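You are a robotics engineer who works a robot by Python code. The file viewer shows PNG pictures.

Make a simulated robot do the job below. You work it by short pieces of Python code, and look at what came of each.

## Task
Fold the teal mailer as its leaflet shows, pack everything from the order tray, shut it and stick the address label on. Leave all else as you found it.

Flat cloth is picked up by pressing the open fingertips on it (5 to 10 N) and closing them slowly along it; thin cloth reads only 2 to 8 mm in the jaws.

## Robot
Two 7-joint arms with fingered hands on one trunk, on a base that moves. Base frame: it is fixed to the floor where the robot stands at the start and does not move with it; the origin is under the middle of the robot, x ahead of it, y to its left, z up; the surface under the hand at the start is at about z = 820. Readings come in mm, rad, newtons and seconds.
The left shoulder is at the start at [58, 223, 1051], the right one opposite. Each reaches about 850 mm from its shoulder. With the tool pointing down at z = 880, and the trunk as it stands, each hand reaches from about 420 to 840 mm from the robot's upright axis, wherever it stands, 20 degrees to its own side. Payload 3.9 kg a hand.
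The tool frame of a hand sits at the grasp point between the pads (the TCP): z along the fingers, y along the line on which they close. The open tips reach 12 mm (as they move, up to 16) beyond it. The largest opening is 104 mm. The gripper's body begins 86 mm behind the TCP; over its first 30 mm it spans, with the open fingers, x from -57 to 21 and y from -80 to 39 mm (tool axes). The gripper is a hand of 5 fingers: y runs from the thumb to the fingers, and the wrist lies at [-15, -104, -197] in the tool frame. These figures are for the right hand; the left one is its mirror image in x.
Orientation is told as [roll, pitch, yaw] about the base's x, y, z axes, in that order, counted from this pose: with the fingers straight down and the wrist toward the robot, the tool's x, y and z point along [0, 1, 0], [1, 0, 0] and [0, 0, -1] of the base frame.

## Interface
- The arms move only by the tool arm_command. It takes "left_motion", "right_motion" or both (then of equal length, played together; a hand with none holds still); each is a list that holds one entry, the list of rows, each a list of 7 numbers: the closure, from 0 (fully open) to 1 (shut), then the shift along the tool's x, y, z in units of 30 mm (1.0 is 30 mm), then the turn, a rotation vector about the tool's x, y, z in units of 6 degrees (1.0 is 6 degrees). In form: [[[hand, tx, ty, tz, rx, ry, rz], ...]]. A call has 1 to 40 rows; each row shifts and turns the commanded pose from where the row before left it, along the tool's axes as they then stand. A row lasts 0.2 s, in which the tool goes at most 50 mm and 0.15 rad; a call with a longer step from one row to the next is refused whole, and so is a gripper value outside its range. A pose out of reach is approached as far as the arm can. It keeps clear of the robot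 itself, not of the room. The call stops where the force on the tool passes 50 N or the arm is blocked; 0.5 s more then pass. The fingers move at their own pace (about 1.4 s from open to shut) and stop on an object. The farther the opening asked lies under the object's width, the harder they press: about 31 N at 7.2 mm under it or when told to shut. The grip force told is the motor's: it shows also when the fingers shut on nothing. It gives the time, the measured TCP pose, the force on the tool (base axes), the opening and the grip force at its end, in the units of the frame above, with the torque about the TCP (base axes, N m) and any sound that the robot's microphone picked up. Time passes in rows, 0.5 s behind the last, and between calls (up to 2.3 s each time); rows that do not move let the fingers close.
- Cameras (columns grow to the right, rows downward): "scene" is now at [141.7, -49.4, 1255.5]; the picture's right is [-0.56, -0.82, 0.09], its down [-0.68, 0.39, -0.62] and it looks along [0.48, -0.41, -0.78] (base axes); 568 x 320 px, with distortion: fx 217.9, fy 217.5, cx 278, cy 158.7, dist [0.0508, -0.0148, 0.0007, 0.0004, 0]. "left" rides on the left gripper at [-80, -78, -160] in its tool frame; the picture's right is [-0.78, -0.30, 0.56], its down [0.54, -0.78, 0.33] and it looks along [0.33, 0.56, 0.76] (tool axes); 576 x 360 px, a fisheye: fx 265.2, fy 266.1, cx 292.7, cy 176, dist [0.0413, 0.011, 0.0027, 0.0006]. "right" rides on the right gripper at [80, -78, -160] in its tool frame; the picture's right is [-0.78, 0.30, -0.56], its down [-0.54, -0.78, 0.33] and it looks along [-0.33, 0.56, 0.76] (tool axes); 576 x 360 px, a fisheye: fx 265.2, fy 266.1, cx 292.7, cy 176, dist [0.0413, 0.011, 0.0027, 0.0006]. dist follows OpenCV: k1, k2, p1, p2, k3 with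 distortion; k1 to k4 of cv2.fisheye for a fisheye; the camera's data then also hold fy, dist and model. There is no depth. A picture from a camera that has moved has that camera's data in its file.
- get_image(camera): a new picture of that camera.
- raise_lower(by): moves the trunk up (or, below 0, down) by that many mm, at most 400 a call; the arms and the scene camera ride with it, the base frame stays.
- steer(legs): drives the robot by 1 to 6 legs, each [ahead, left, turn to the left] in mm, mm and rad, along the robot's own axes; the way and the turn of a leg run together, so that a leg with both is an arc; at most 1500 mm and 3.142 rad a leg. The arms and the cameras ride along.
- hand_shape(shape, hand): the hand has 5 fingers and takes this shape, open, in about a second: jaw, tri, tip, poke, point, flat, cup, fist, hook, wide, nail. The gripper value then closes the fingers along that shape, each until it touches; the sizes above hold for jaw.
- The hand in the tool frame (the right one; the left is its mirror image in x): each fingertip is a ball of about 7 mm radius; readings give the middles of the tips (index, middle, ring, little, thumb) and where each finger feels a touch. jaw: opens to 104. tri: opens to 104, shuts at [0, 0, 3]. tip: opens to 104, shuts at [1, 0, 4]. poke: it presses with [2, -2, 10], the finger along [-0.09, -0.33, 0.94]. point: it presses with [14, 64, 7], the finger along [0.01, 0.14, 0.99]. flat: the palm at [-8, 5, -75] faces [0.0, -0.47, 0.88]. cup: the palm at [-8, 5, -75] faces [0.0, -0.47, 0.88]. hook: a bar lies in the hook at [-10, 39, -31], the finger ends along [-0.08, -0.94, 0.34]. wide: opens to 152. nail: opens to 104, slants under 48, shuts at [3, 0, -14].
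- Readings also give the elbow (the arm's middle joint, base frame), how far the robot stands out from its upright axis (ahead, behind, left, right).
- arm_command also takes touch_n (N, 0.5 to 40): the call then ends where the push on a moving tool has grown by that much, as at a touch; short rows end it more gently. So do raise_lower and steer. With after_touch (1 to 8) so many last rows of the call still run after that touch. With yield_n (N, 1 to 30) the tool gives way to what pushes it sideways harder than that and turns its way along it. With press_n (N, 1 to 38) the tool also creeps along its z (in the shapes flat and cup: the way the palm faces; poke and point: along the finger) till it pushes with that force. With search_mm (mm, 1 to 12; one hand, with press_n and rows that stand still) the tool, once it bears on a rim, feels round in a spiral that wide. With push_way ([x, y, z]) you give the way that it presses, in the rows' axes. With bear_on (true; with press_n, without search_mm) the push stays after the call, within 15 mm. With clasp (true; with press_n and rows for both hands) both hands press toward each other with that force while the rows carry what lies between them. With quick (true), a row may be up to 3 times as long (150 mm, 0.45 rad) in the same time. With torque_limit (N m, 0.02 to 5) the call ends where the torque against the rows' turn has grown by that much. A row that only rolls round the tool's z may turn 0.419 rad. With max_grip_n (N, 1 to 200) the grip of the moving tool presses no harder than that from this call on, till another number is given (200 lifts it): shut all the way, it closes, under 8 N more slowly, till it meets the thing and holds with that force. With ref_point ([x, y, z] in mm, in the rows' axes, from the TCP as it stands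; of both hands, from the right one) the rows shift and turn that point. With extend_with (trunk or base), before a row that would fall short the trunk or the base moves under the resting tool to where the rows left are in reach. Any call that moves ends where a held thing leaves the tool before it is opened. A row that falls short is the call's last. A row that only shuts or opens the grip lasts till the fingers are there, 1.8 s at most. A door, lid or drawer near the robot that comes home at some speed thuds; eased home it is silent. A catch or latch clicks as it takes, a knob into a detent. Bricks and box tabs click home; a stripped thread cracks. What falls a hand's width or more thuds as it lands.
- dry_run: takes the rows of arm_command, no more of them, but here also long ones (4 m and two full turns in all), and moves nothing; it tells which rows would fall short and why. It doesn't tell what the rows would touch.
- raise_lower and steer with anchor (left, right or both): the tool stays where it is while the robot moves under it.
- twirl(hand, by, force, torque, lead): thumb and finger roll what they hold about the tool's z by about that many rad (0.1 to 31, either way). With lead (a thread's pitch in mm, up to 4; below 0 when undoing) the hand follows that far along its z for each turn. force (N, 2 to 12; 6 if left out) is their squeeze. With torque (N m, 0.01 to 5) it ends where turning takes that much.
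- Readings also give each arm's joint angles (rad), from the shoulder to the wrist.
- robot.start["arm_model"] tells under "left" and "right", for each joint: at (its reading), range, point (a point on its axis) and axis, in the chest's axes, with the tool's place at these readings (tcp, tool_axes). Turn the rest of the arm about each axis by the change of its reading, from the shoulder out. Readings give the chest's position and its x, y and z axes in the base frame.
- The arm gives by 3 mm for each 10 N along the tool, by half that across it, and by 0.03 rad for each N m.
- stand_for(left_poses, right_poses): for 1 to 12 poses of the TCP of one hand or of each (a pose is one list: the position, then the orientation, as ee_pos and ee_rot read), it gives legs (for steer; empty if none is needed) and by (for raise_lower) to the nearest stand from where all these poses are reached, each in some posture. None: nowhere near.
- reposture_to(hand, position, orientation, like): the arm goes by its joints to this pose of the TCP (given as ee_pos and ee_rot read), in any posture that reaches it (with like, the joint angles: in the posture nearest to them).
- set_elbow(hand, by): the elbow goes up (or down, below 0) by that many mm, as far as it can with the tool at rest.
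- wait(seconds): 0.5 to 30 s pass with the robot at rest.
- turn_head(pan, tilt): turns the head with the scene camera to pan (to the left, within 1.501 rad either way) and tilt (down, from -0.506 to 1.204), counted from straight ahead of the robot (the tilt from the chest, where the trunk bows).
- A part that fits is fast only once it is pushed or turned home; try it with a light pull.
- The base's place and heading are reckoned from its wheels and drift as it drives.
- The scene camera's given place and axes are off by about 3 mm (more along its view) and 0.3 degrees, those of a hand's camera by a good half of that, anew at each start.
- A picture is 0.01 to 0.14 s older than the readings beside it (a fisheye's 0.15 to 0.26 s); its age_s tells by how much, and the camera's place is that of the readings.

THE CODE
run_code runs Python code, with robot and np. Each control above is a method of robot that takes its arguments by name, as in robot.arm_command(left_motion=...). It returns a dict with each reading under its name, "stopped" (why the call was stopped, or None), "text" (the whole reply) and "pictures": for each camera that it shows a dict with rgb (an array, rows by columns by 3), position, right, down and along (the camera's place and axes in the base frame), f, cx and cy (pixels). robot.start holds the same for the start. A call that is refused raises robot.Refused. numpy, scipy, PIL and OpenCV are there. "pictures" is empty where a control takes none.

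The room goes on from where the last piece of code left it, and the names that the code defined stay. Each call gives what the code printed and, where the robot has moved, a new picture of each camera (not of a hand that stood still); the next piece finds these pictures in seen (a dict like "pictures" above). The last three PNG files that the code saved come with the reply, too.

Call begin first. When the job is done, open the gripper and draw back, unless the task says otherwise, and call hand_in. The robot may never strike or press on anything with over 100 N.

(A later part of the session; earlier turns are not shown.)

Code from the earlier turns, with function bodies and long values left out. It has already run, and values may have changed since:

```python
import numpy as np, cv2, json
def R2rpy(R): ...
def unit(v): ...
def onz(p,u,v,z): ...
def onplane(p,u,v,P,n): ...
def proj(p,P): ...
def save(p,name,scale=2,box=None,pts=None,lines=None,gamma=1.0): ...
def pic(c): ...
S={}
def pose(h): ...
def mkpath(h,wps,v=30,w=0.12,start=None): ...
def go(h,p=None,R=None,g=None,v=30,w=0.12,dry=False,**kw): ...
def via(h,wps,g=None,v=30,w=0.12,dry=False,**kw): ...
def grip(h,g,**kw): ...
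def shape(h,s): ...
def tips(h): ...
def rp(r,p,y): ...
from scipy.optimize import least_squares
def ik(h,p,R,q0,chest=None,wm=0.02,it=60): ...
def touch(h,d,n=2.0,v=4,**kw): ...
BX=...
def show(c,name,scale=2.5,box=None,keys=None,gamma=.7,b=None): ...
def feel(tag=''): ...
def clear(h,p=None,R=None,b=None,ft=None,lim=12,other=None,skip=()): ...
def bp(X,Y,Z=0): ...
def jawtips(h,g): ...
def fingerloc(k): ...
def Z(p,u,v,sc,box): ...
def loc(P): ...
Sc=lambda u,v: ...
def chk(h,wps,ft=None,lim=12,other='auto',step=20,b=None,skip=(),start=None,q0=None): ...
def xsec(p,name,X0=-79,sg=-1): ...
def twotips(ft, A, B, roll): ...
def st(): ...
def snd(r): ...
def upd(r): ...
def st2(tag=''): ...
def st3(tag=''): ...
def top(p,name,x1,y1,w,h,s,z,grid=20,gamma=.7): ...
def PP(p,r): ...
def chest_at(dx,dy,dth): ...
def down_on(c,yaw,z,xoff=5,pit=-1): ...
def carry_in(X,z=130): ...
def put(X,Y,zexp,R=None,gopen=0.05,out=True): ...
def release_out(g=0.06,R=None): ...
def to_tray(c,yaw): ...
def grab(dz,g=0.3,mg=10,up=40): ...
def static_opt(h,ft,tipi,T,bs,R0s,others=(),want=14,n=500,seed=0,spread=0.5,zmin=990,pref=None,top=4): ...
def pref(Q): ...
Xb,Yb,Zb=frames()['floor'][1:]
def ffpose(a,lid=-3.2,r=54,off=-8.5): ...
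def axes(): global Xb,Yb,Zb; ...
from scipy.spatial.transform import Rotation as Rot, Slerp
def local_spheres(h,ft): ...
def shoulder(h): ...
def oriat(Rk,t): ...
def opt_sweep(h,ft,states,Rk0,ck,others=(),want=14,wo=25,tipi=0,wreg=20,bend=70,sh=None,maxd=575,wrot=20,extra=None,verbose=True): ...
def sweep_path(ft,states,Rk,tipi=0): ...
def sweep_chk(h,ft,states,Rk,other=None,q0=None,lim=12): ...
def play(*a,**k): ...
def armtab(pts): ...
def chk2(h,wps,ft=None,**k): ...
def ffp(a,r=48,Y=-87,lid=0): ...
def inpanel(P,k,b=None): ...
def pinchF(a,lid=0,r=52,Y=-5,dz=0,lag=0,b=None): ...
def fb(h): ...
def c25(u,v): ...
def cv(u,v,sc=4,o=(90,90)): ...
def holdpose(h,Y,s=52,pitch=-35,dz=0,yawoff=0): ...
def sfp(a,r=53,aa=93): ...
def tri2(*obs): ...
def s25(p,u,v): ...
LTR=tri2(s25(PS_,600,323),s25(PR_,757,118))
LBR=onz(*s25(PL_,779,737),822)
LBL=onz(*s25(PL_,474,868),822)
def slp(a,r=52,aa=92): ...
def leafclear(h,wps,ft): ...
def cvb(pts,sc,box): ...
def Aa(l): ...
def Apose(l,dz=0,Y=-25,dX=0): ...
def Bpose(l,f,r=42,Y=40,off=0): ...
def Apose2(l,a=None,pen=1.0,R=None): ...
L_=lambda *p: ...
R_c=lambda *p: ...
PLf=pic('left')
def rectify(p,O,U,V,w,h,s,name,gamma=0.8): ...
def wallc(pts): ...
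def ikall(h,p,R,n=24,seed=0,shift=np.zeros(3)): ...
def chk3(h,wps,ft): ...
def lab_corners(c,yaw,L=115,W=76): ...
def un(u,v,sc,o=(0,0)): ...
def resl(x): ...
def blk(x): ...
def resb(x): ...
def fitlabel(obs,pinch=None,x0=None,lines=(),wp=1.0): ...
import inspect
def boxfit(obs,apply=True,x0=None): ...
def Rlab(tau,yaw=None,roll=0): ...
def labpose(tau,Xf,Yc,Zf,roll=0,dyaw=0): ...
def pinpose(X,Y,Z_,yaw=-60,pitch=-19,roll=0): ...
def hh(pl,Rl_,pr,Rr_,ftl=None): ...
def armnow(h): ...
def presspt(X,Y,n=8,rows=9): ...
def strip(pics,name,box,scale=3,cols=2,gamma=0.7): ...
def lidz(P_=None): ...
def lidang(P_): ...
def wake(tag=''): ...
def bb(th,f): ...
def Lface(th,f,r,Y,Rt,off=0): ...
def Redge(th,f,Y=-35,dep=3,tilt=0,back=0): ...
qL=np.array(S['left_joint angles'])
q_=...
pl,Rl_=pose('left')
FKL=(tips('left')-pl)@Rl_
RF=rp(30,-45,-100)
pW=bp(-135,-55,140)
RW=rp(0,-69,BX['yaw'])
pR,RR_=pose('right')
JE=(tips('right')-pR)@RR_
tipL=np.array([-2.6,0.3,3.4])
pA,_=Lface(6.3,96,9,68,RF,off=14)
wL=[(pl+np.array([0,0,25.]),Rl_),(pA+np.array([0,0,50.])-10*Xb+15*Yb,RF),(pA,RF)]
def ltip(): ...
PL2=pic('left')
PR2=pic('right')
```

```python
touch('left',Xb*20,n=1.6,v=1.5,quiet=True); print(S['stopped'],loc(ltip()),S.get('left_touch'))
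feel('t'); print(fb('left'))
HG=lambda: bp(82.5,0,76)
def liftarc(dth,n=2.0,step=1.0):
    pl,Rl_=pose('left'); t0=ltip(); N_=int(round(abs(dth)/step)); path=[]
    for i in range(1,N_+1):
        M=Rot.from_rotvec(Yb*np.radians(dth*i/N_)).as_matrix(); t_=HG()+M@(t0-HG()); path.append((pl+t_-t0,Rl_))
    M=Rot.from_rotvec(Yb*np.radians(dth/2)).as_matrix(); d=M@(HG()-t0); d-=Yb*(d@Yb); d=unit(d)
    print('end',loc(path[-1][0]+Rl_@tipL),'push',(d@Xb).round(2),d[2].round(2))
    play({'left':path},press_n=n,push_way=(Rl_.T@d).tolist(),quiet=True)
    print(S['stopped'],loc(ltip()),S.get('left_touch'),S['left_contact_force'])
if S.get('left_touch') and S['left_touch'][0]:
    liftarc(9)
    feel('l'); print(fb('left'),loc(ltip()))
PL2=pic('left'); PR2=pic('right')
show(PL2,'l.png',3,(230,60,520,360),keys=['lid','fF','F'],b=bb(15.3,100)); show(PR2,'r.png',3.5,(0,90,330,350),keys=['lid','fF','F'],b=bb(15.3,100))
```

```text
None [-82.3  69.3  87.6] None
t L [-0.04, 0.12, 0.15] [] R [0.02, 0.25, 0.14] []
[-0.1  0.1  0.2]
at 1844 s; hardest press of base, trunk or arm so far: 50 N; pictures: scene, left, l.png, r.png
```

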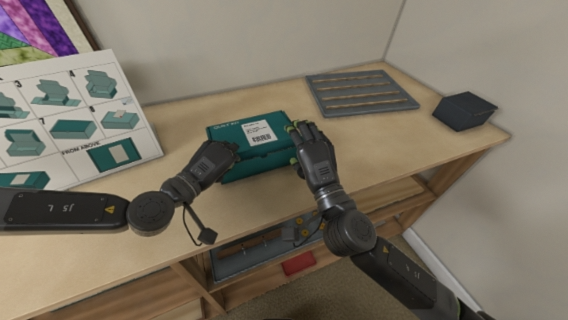

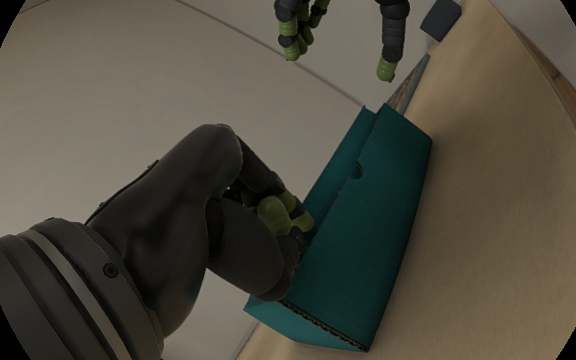

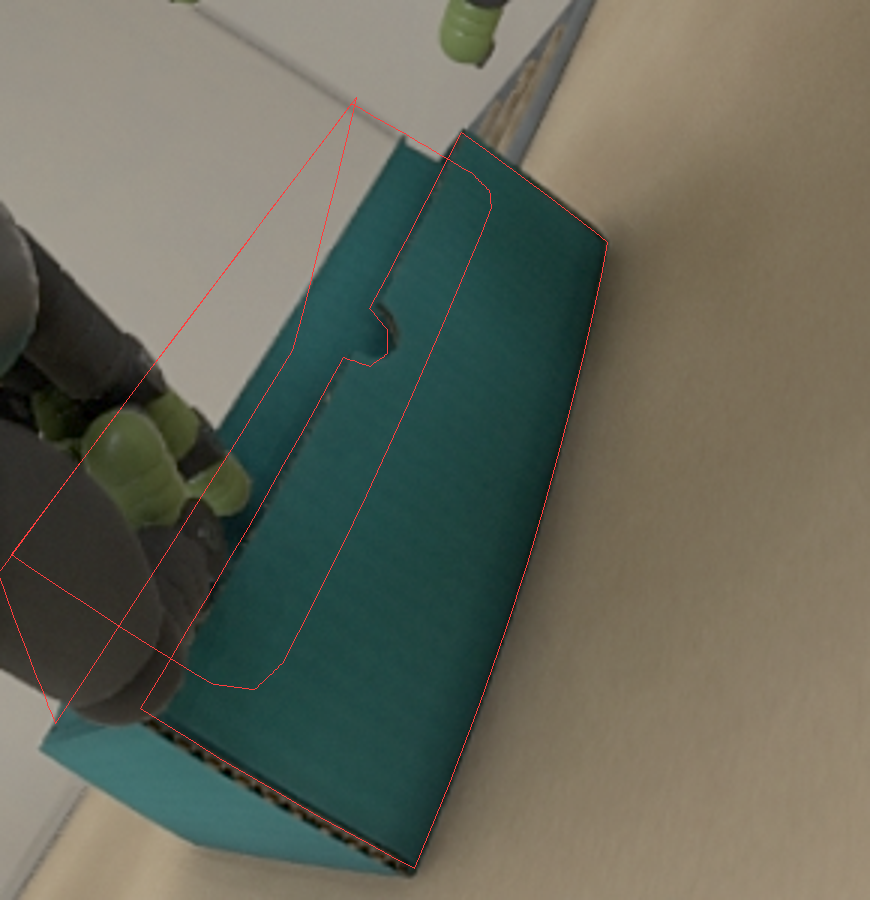

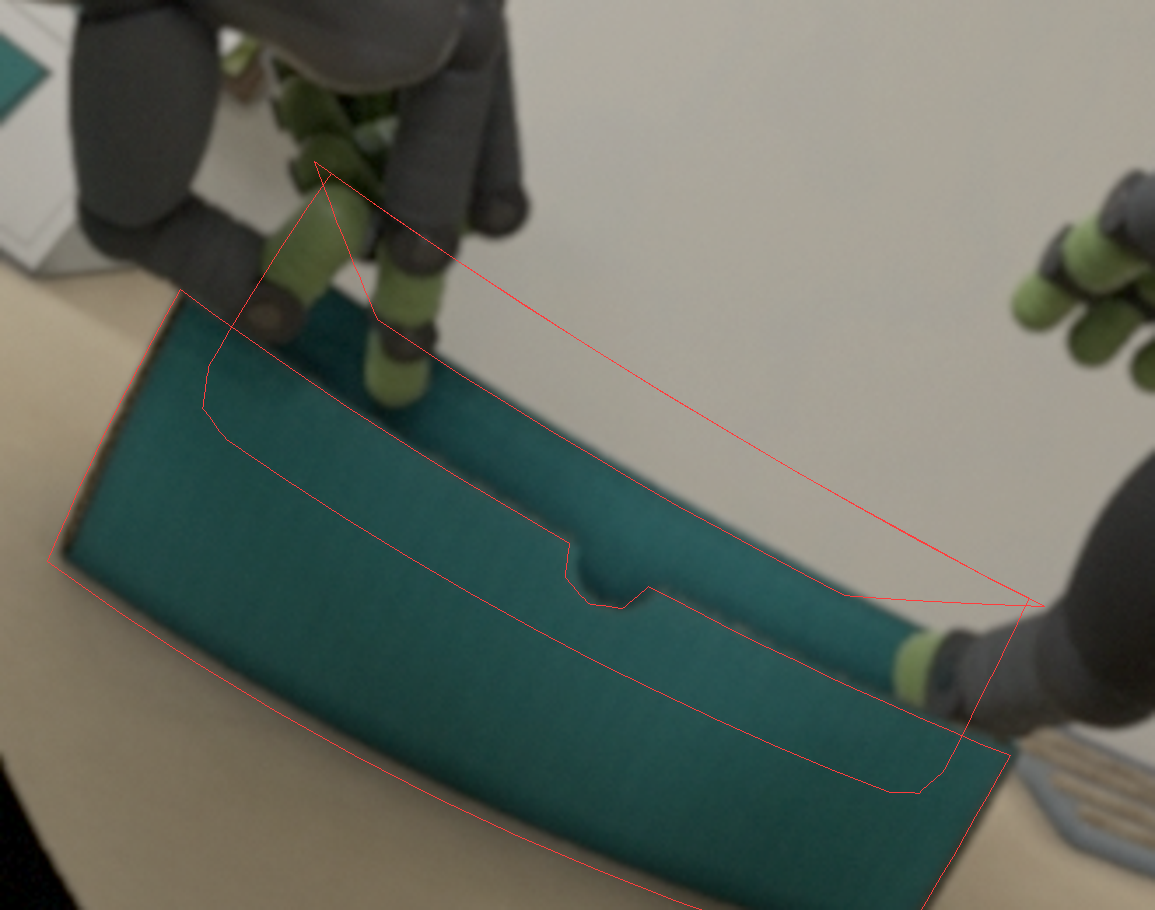

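```python
touch('left',Xb*10-2.5*Zb,n=1.6,v=1.2,quiet=True); print(S['stopped'],loc(ltip()),S.get('left_touch'))
feel('t'); print(fb('left'),loc(ltip()))
if S.get('left_touch') and S['left_touch'][0]:
    liftarc(9)
    feel('l'); print(fb('left'),loc(ltip()))
PL2=pic('left'); PR2=pic('right')
show(PL2,'l.png',3,(230,60,520,360),keys=['lid','fF','F'],b=bb(15.3,100)); show(PR2,'r.png',3.5,(0,90,330,350),keys=['lid','fF','F'],b=bb(15.3,100))
```

```text
None [-69.6  68.2  83.8] [[2.7, 3.1, 9.8], None, None, None, None]
t L [-0.4, 0.64, 0.39] [0] R [-0.11, 0.0, -0.02] []
[-0.6  0.4  0.4] [-69.4  68.2  83.7]
end [-66.3  68.2 107.4] push 0.99 -0.13
None [-62.4  68.7 106.2] None [0.0, -0.2, 0.7]
l L [0.06, -0.1, 0.07] [] R [0.28, -0.45, 0.09] []
[ 0.1 -0.1  0.1] [-62.4  68.7 106.1]
at 1850 s; hardest press of base, trunk or arm so far: 50 N; pictures: scene, left, l.png, r.png
```

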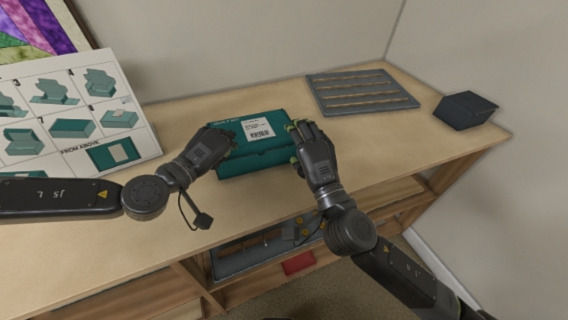

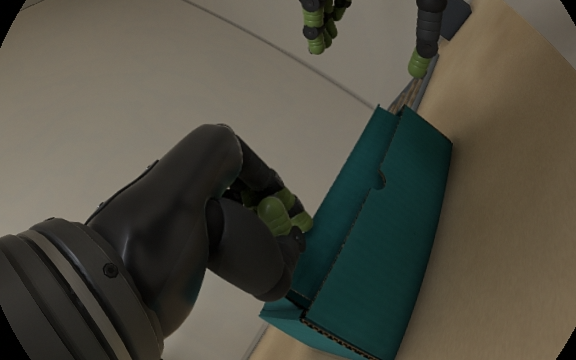

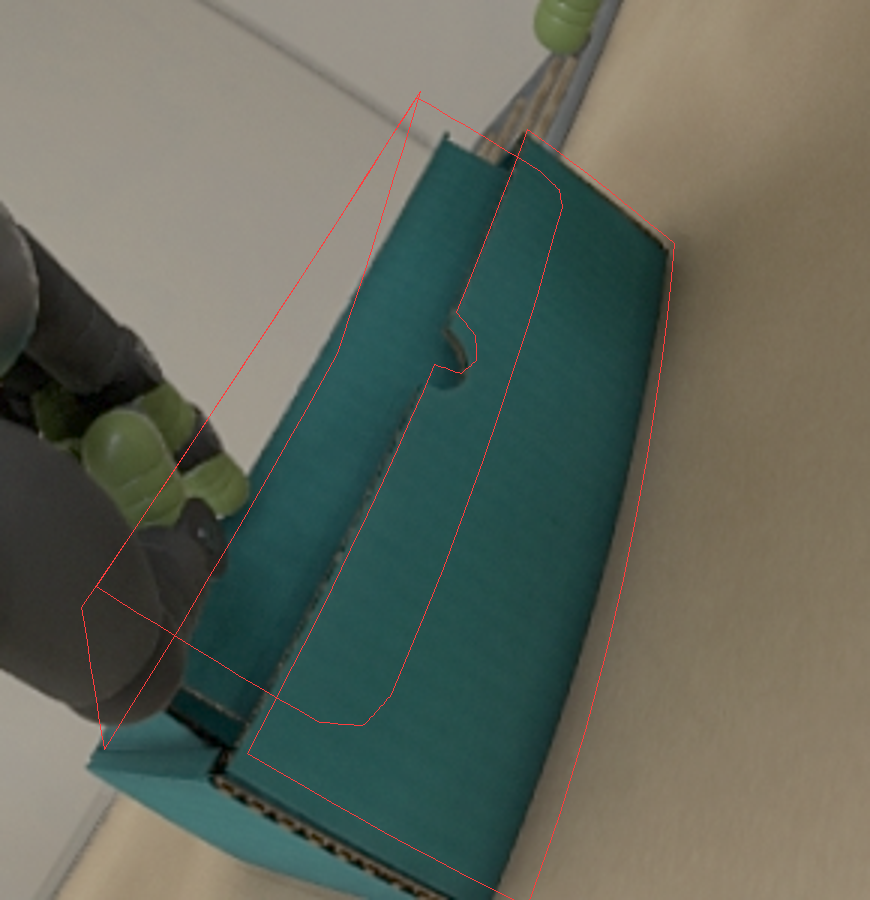

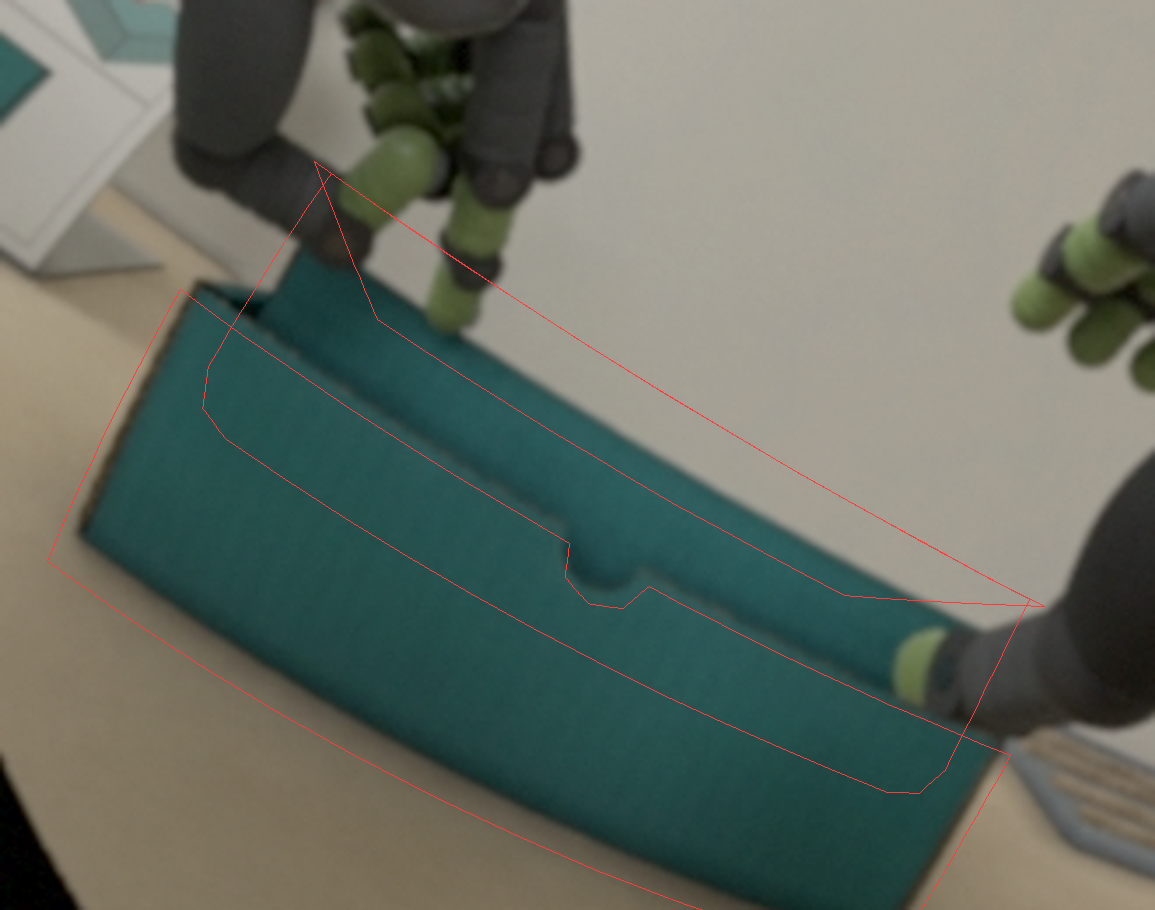

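```python
pl,Rl_=pose('left'); go('left',pl+np.array([0,0,22.])-25*Xb,Rl_,v=8,quiet=True); robot.wait(seconds=0.5)
PL2=pic('left'); PR2=pic('right')
save(PL2,'l.png',4,(240,80,500,360),gamma=0.65); save(PR2,'r.png',4,(0,130,320,360),gamma=0.65)
```

```text
at 1852 s; hardest press of base, trunk or arm so far: 50 N; pictures: scene, left, l.png, r.png
```

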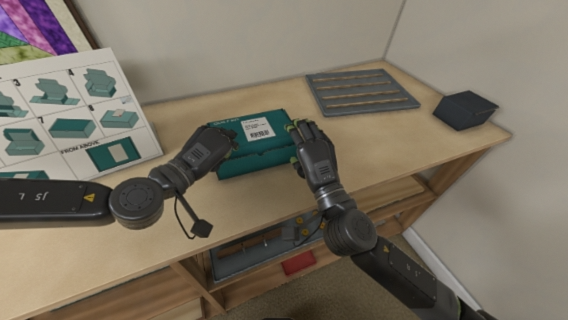

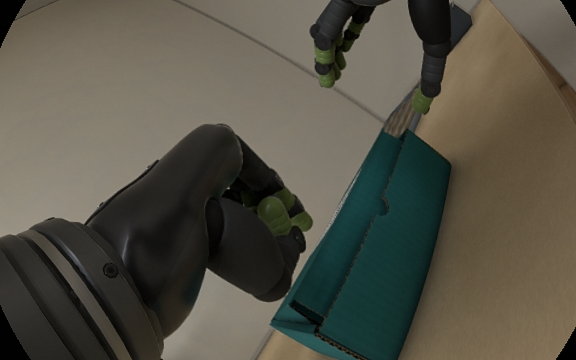

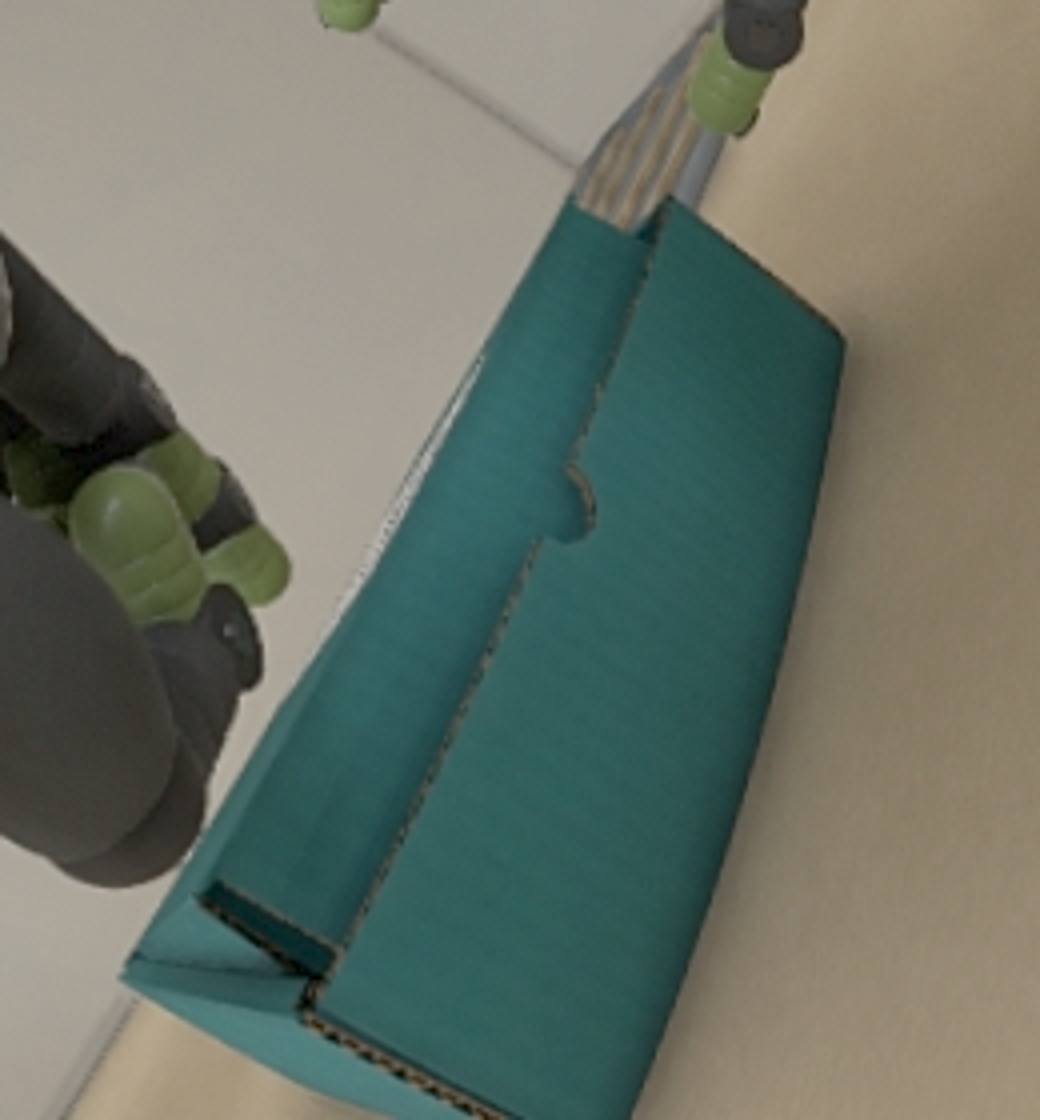

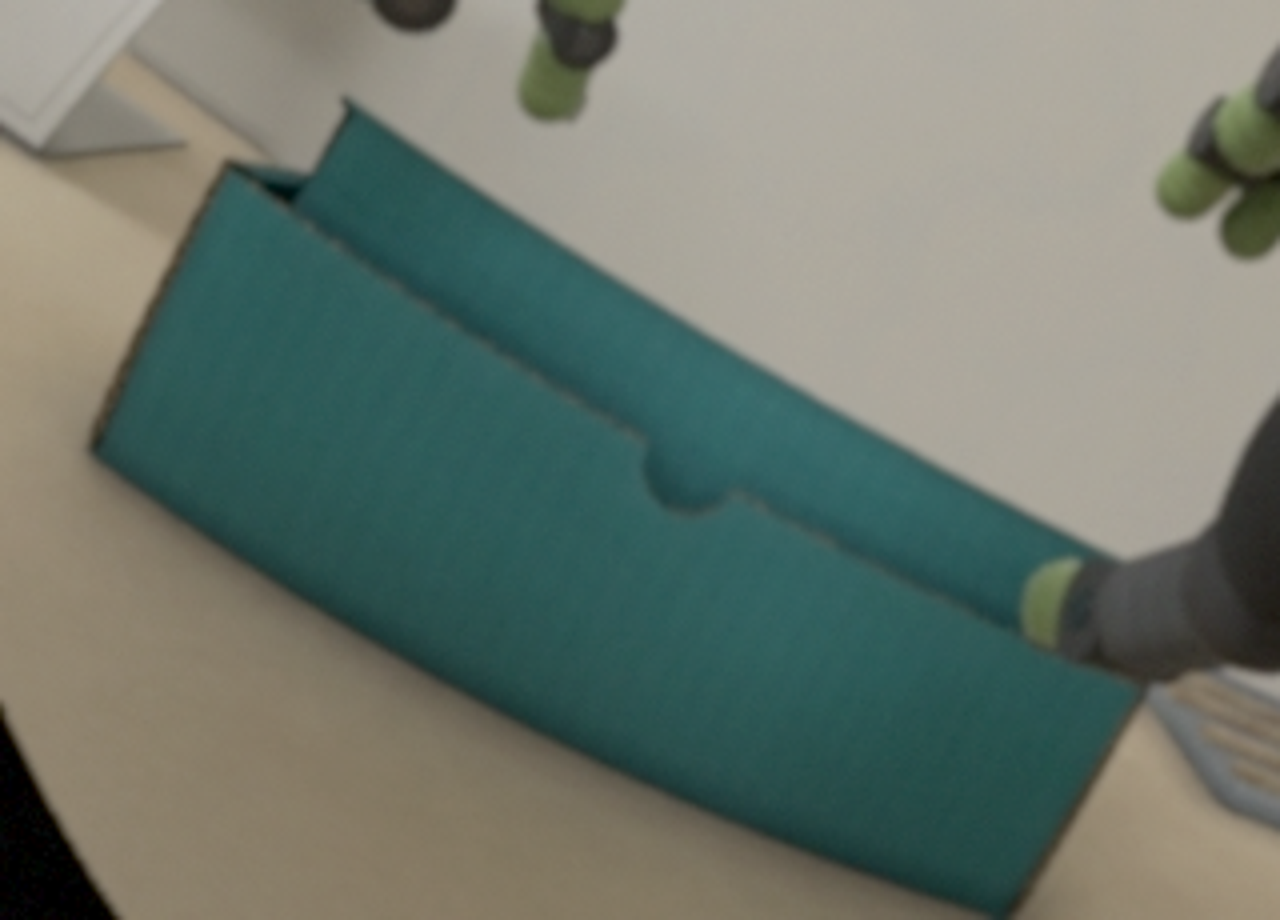

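```python
def fit2(obs,free=('x','y','yaw','th'),init=None,apply=True):
    d0=dict(x=BX['x'],y=BX['y'],yaw=BX['yaw'],th=90-BX['lid'],f=BX['fF'],L=LL[0],dz=0.); d0.update(init or {})
    def P3(d,c):
        if c[0]=='lid': a,Y_=c[1:]; a=d['L'] if a is None else a; t=np.radians(d['th']); v=(82.5-a*np.cos(t),Y_,76+a*np.sin(t))
        elif c[0]=='fl': r_,Y_=c[1:]; t=np.radians(d['th']); ph=np.radians(180-d['th']+d['f']); v=(82.5-d['L']*np.cos(t)+r_*np.cos(ph),Y_,76+d['L']*np.sin(t)+r_*np.sin(ph))
        else: v=c
        t=np.radians(d['yaw']); return np.array([d['x']+v[0]*np.cos(t)-v[1]*np.sin(t),d['y']+v[0]*np.sin(t)+v[1]*np.cos(t),BX['z']+d['dz']+v[2]])
    def res(x):
        d=dict(d0,**dict(zip(free,x))); r_=[]
        for P_,c,U in obs: r_+=list(np.ravel(proj(P_,P3(d,c)))-np.array(U))
        return np.array(r_)
    o=least_squares(res,[d0[k]+1e-3 for k in free],diff_step=1e-3); d=dict(d0,**dict(zip(free,o.x)))
    print({k:round(float(d[k]),1) for k in free},'res',o.fun.round(1))
    if apply: BX.update(x=d['x'],y=d['y'],yaw=d['yaw'],lid=90-d['th'],fF=d['f']); LL[0]=d['L']; axes()
    return d
LL=[160.]
uR=lambda u,v: un(u,v,4,(0,130)); uL=lambda u,v: un(u,v,4,(240,80))
obs=[(PR2,(-83,124,76),uR(229,163)),(PR2,(-83,124,0),uR(92,448)),(PR2,(-83,-124,76),uR(1146,692)),(PR2,(-83,-124,0),uR(1010,918)),(PR2,('lid',None,114.5),uR(346,98)),
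(PL2,(-83,-124,76),uL(672,198)),(PL2,(-83,-124,0),uL(846,340)),(PL2,(-83,124,76),uL(316,992)),(PL2,('lid',None,-114.5),uL(574,194)),(PL2,('lid',None,114.5),uL(199,895)),(PL2,(83,126,76),uL(122,975))]
fit2(obs,('x','y','yaw','th','L','dz'),apply=False)
fit2(obs,('x','y','yaw','th','L'))
print(loc(ltip()))
```

```text
{'x': 629.9, 'y': -76.2, 'yaw': -25.0, 'th': 9.0, 'L': 153.8, 'dz': 0.9} res [ 0.4  0.7 -2.1  2.8 -0.2 -0.1 -1.1  3.6 -1.5  1.1 -2.6 -0.3 -1.2 -0.7
 -3.3  0.3 -1.3  0.2  0.3 -2.1 -0.5 -1.1]
{'x': 630.6, 'y': -76.8, 'yaw': -25.2, 'th': 9.3, 'L': 154.7} res [ 0.4  1.6 -1.8  3.4 -0.8  0.5 -1.7  4.  -1.4  1.1 -2.3  0.4 -0.9 -0.1
 -2.9  0.9 -1.1  0.1  0.2 -2.   0.1 -1. ]
[-101.3   66.8  127.7]
at 1852 s; hardest press of base, trunk or arm so far: 50 N; pictures: none, as the robot has not moved
```

```python
def lidpt(th,a,Y,off=0):
    t=np.radians(th); return bp(82.5-a*np.cos(t)+off*np.sin(t),Y,76+a*np.sin(t)+off*np.cos(t))
def flpt(th,f,r,Y,off=0):
    t=np.radians(th); ph=np.radians(180-th+f); L=LL[0]
    return bp(82.5-L*np.cos(t)+r*np.cos(ph)+off*np.sin(ph),Y,76+L*np.sin(t)+r*np.sin(ph)-off*np.cos(ph))   # off>0: outer side
def Lat(P,Rt): return P-Rt@tipL,Rt
def mf(h,s=4):
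    upd(robot.wait(seconds=s)); f=np.array(S[h+'_mean force']); return np.array([f@Xb,f@Yb,f[2]]).round(2)
print(loc(flpt(0,90,67,0,5)))
go('left',*Lat(lidpt(9.3,135,65,22),RF),v=10,quiet=True); print('free',mf('left'))
for th in (7,4,1,-1):
    go('left',*Lat(lidpt(th,135,65,7.5),RF),v=1.5,quiet=True); print(th,loc(ltip()),mf('left'),S.get('left_touch'))
for th in (1,3,5,7):
    go('left',*Lat(lidpt(th,135,65,7.5),RF),v=0.6,quiet=True); print(th,loc(ltip()),mf('left'),S.get('left_touch'))
go('left',*Lat(lidpt(9.3,135,65,22),RF),v=5,quiet=True); print('free',mf('left'))
```

```text
[-77.2  -0.    9. ]
free [-0.06  0.08 -0.03]
7 [-51.4  64.2 100. ] [ 0.08 -0.08  0.13] None
4 [-50.5  66.5  92.3] [-0.25 -0.04  0.11] None
1 [-51.7  64.4  86.3] [0.11 0.09 0.56] None
-1 [-52.4  65.7  80. ] [ 0.06 -0.23  0.61] None
1 [-51.7  63.   87.9] [-0.08  0.04 -0.16] None
3 [-54.6  65.3  89.5] [-0.    0.05 -0.12] None
5 [-51.4  66.4  95.2] [ 0.11 -0.06  0.09] None
7 [-50.1  66.5 101. ] [-0.01  0.15  0.03] None
free [-0.08  0.13 -0.06]
at 1910 s; hardest press of base, trunk or arm so far: 50 N; pictures: scene, left
```

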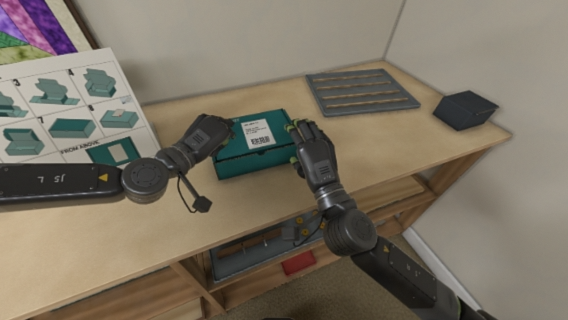

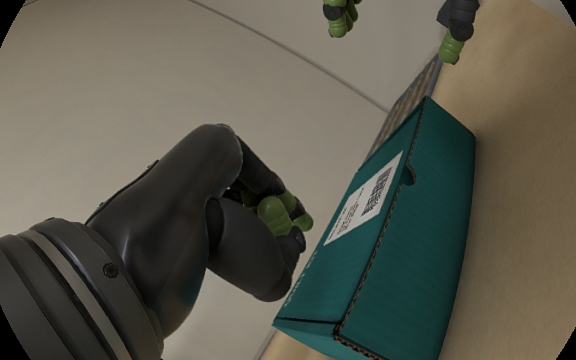

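```python
seq=[('start',pic('right'))]
go('left',*Lat(bp(-83.5,65,76+7+9),RF),v=8,quiet=True); seq.append(('hover',pic('right')))
touch('left',np.array([0,0,-15.]),n=1.5,v=0.6,quiet=True); print(loc(ltip()),S['stopped'],S.get('left_touch')); seq.append(('touch',pic('right')))
print(mf('left',3)); seq.append(('+3s',pic('right')))
pl,Rl_=pose('left'); play({'left':[(pl,Rl_)]*8},press_n=4,push_way=(Rl_.T@np.array([0,0,-1.])).tolist(),quiet=True); print(mf('left',2),loc(ltip())); seq.append(('4N',pic('right')))
pl,Rl_=pose('left'); go('left',pl+np.array([0,0,30.])-8*Xb,Rl_,v=3,quiet=True); seq.append(('lifted',pic('right')))
strip(seq,'r.png',(20,130,320,350),2.3)
```

```text
[-83.3  64.   79.6] stopped in row 25 (left hand): the force on the tool changed by as much as was asked; the commanded pose now lies on the row's line, as far along as the tool got [[-4.3, -2.9, 7.3], None, None, None, None]
[ 0.15 -0.2   1.45]
[-0.19 -0.49  6.32] [-85.3  63.8  81.4]
at 1927 s; hardest press of base, trunk or arm so far: 50 N; pictures: scene, left, r.png
```

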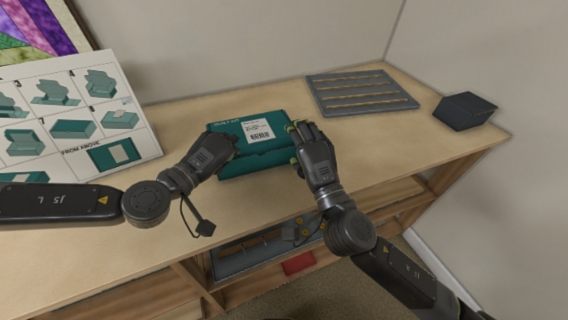

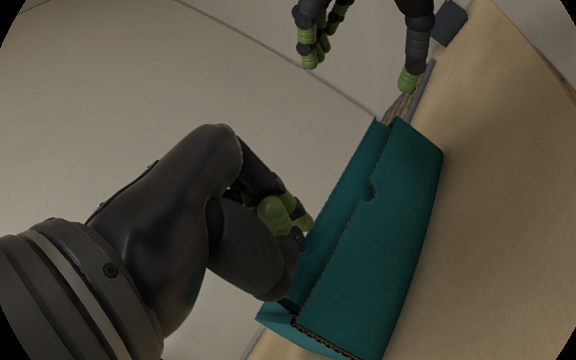

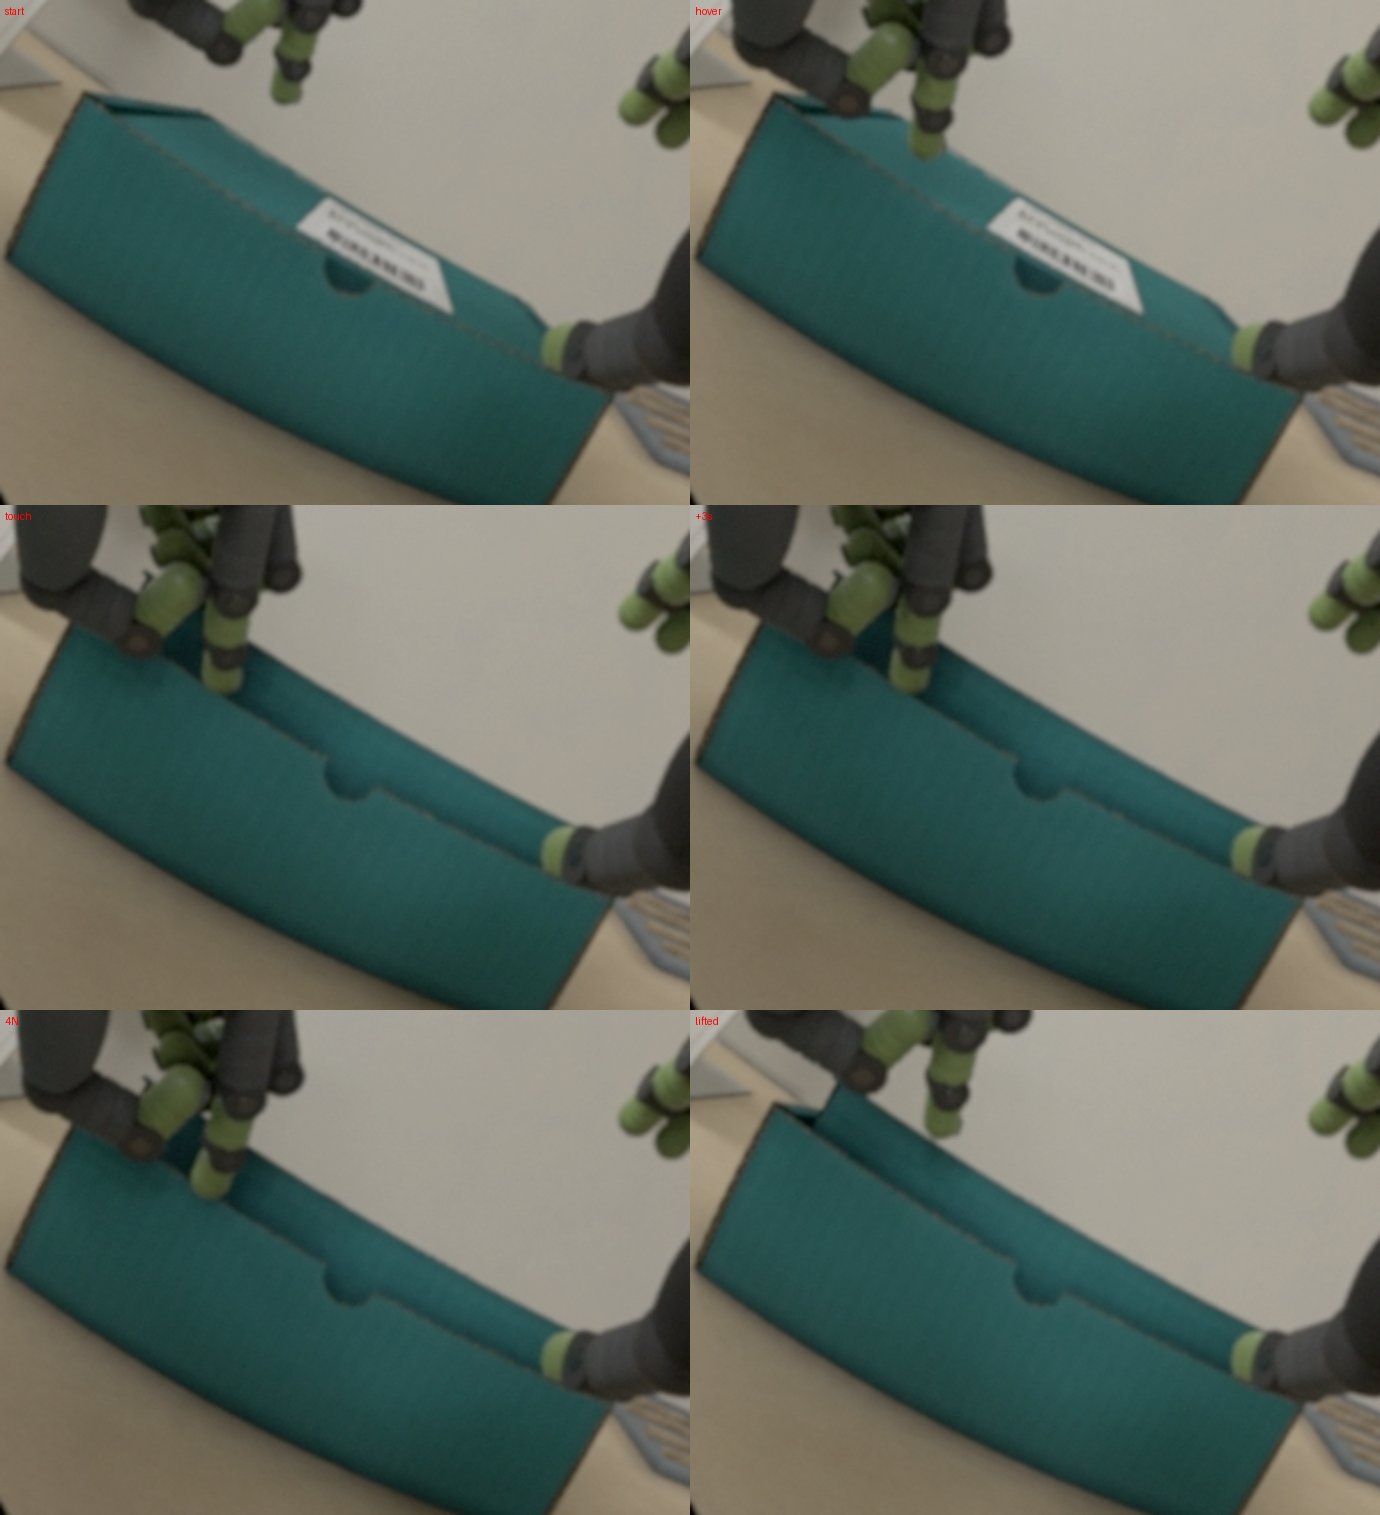

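```python
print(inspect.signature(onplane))
def onY(P_,u,v,Y):
    o_=np.array(P_['position']); a_=onz(P_,u,v,o_[2]-100.)-o_; a_=a_ if a_@np.array(P_['along'])>0 else -a_
    t=(bp(0,Y,0)-o_)@Yb/(a_@Yb); return loc(o_+t*a_)
for uv in ((218,882),(280,917),(338,950),(199,895),(316,992),(340,955)):
    print(uv,onY(PL2,*uL(*uv),109),onY(PL2,*uL(*uv),114.5))
save(PL2,'l.png',12,(275,285,345,345),gamma=0.5)
P3_=pic('left'); save(P3_,'l2.png',12,(255,275,325,335),gamma=0.5)
```

```text
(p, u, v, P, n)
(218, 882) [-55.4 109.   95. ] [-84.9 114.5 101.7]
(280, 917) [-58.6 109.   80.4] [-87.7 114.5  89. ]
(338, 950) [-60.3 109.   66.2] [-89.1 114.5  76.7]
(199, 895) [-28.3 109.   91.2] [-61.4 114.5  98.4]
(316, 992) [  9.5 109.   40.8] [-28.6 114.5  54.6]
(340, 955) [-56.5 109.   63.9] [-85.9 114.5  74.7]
at 1927 s; hardest press of base, trunk or arm so far: 50 N; pictures: l.png, l2.png
```

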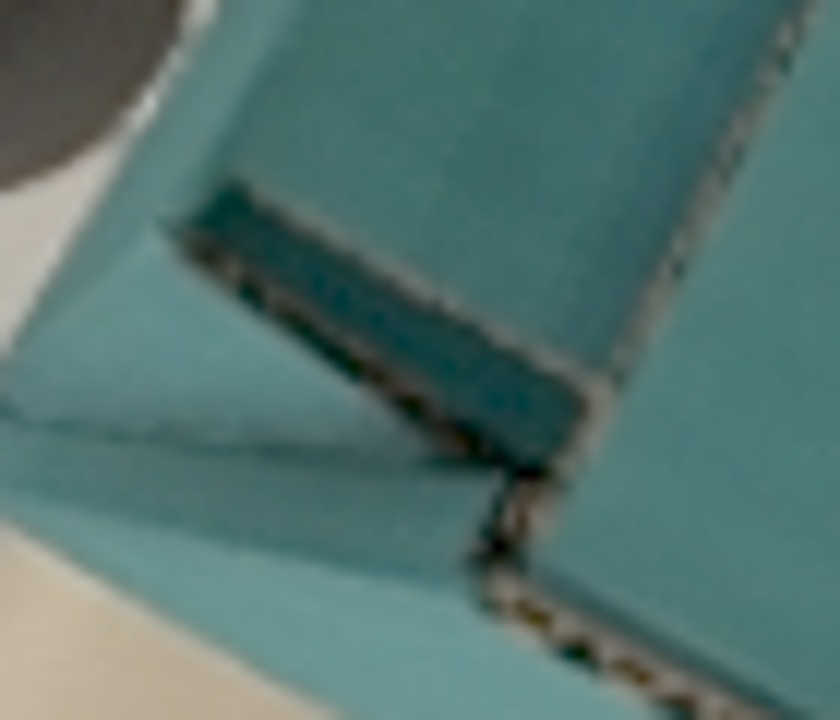

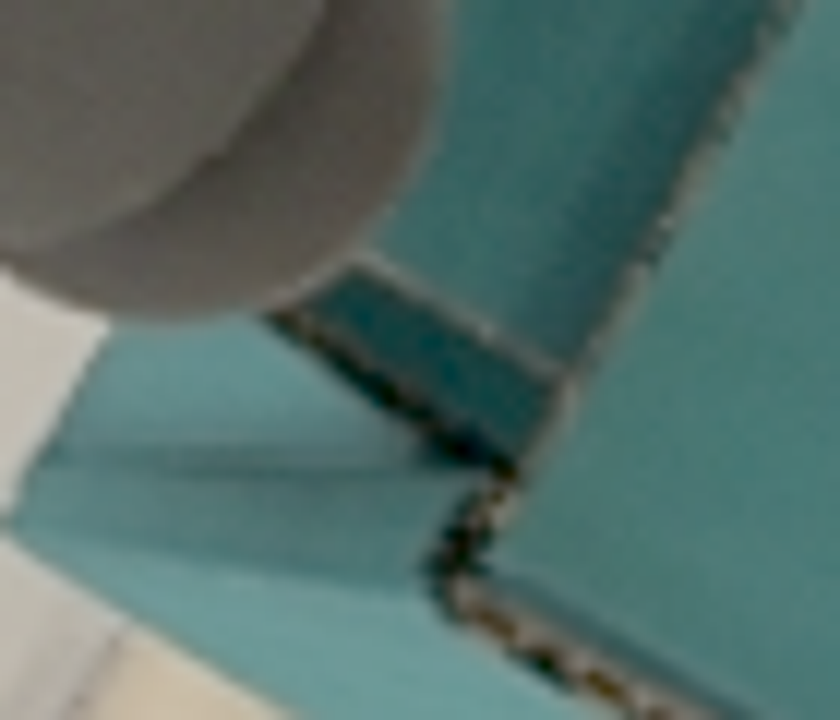

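```python
U_=unit(LBR-LBL); V_=unit(LBR-LTR); O_=LBR-U_*440-V_*300
rectify(PLf,O_,U_,V_,455,310,3.2,'leaf.png')
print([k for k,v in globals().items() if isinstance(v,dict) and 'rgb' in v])
print(np.linalg.norm(LBR-LBL),np.linalg.norm(LBR-LTR))
```

```text
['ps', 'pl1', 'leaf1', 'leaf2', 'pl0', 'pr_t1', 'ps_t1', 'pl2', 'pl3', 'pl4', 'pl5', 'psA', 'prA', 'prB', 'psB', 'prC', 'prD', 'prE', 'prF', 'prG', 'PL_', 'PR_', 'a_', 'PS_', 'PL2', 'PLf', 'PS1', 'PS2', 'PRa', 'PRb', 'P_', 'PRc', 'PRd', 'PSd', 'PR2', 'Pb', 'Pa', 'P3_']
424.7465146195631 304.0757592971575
at 1927 s; hardest press of base, trunk or arm so far: 50 N; pictures: leaf.png
```

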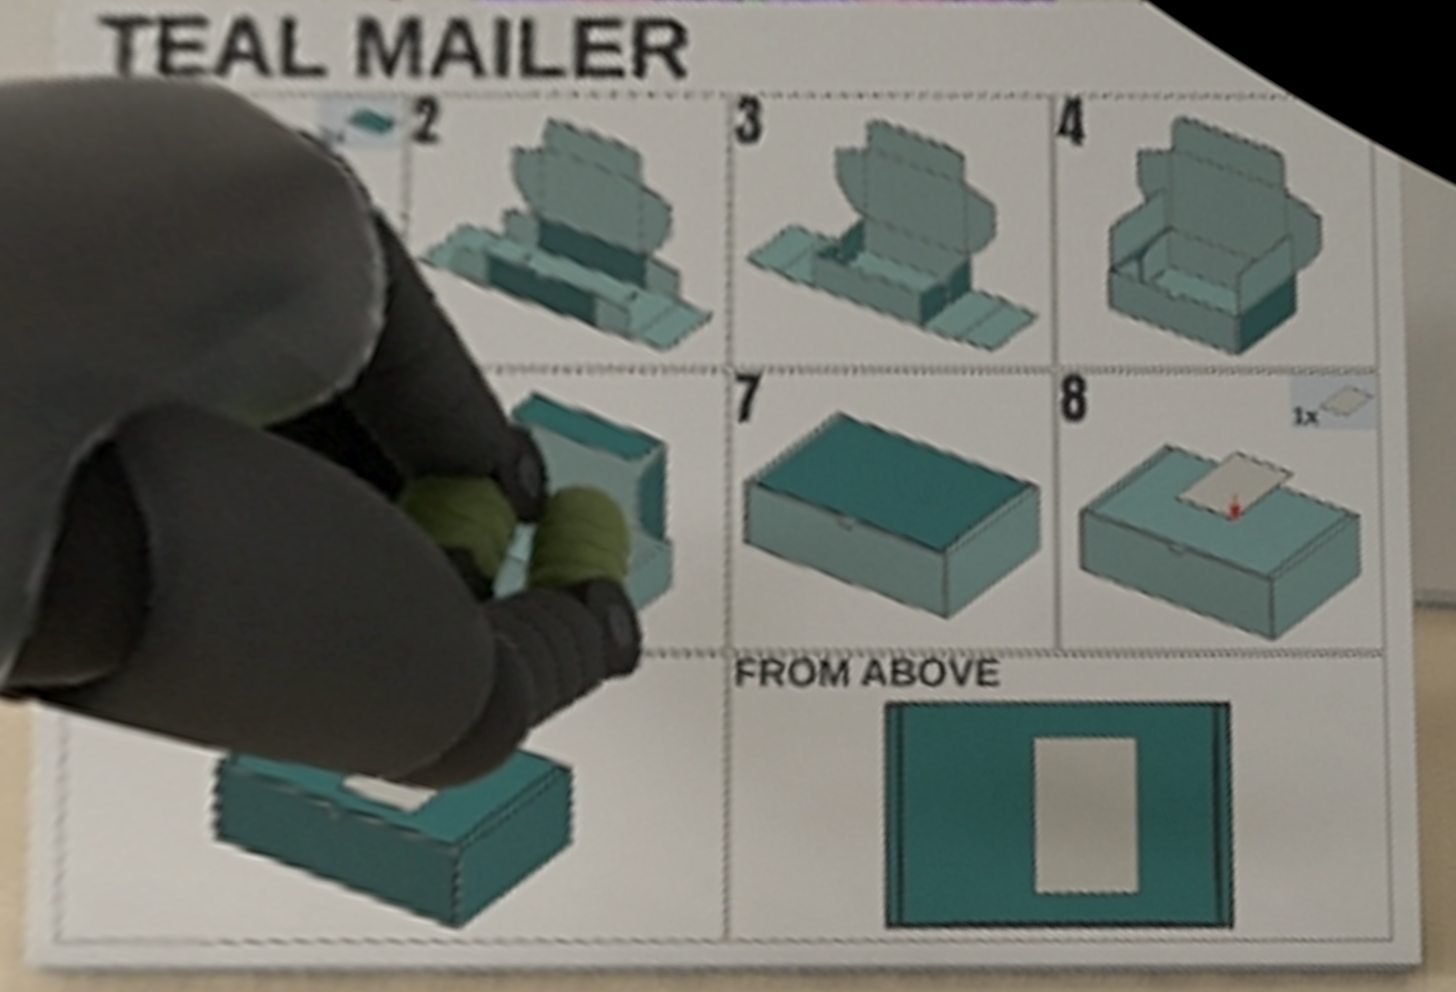

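```python
BX.update(lid=83.7,fF=97); yb=BX['yaw']
RH=rp(0,-40,yb-82)
pH=Lat(bp(0,124,76+7),RH)
q_,e_,mg_,pts_=ik('left',*pH,np.array(S['left_joint angles']),it=100); print(q_.round(2),e_,mg_,armtab(pts_),pts_[3].round(),'cam',loc(pH[0]+RH@np.array([-80,-78,-160])),leafclear('left',[pH],FKL))
for th in (6,30,50): print(th,clear('left',*pH,bb(th,97),FKL,12))
thR=np.array([0.3,-43.3,3.2])
def Rth(P,pitch): Rt=rp(0,pitch,BX['yaw']); return P-Rt@thR,Rt
q_=np.array(S['right_joint angles'])
for th,pi in ((6.3,-62),(20,-56),(35,-46),(48,-36)):
    p_,Rt=Rth(flpt(th,98,9,20,8.5),pi); q_,e_,mg_,pts_=ik('right',p_,Rt,q_,it=80)
    print(th,loc(p_),'ik',round(e_,1),round(mg_,2),q_.round(2),pts_[3].round(),'tab',round(armtab(pts_)),hh(*pH,p_,Rt),clear('right',p_,Rt,bb(th,97),JE,14))
pl,Rl_=pose('left')
wL=[(pl+np.array([0,0,25.])+20*Yb,Rl_),(pH[0]+np.array([0,0,45.])+10*Yb,RH),(pH[0]+np.array([0,0,10.]),RH)]
chk3('left',wL,FKL); via('left',wL,dry=True)
```

```text
[ 1.14  0.99 -1.14  1.47 -0.57  0.7   1.77] 7.45232351432346e-13 1.0459912513093614 107.99308031033434 [ 632.  503. 1012.] cam [-99.6 276.6 157.8] 89
6 SL:tip0 -1 | tL:tip0 -1 | iL:tip0 1 | lid:tip0 2,f0 6 | fL:tip0 1,f0 6
30 SL:tip0 -1 | tL:tip0 -1 | iL:tip0 1 | lid:f0 0,f1 7 | fL:f0 -3,tip0 0,f1 7
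50 SL:tip0 -1 | tL:tip0 -1 | iL:tip0 1 | lid:f2 11,f1 12 | fL:f0 -4,tip0 -1,f1 1,f2 10
6.3 [-62.   19.7 123.5] ik 0.0 0.61 [ 0.67  0.21 -1.    1.91 -0.77 -0.85  1.16] [110. -55. 839.] tab 76 (94, 'f0', 'tip0') F:tip4 -1,thumb 0 | lid:tip4 2,thumb 6 | fF:tip4 -8,thumb 2
20 [-51.5  19.7 159.6] ik 0.0 0.57 [ 0.85  0.21 -1.02  1.94 -0.47 -1.03  1.03] [143. -86. 876.] tab 106 (105, 'f0', 'tip0') lid:tip4 2,thumb 7 | fF:tip4 -9,thumb 2
35 [-28.1  19.7 193.9] ik 0.0 0.59 [ 1.11  0.19 -1.04  1.87 -0.11 -1.21  0.98] [ 186. -117.  942.] tab 133 (106, 'f0', 'tip4') lid:tip4 2,thumb 8 | fF:tip4 -9,thumb 2
48 [-2.000e-01  1.970e+01  2.176e+02] ik 0.0 0.58 [ 1.39  0.18 -1.13  1.69  0.24 -1.26  1.01] [ 214. -137. 1022.] tab 184 (109, 'f0', 'tip4') lid:tip4 2,thumb 8 | fF:tip4 -9,thumb 1
   9 [687.  37. 917.] ik 0 SL:tip0 9 | tL:tip0 9 | iL:tip0 10 | lid:tip0 4 | fL:tip0 4
n 10 ik worst 0.0 margin 0.21 elbow zmin 1052 end elbow [ 641.  503. 1052.]
   arm-table clearance min 118
   wall: arm 977 hand 879 [ 1.38  1.03 -1.47  1.48 -0.3   0.64  1.6 ]
every row is in reach
left fingertips at the last pose, as now bent (base frame): [[684.0, 37.0, 915.0], [706.0, 67.0, 951.0], [724.0, 69.0, 955.0], [737.0, 71.0, 960.0], [690.0, 67.0, 947.0]]
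at 1927 s; hardest press of base, trunk or arm so far: 50 N; pictures: scene
```

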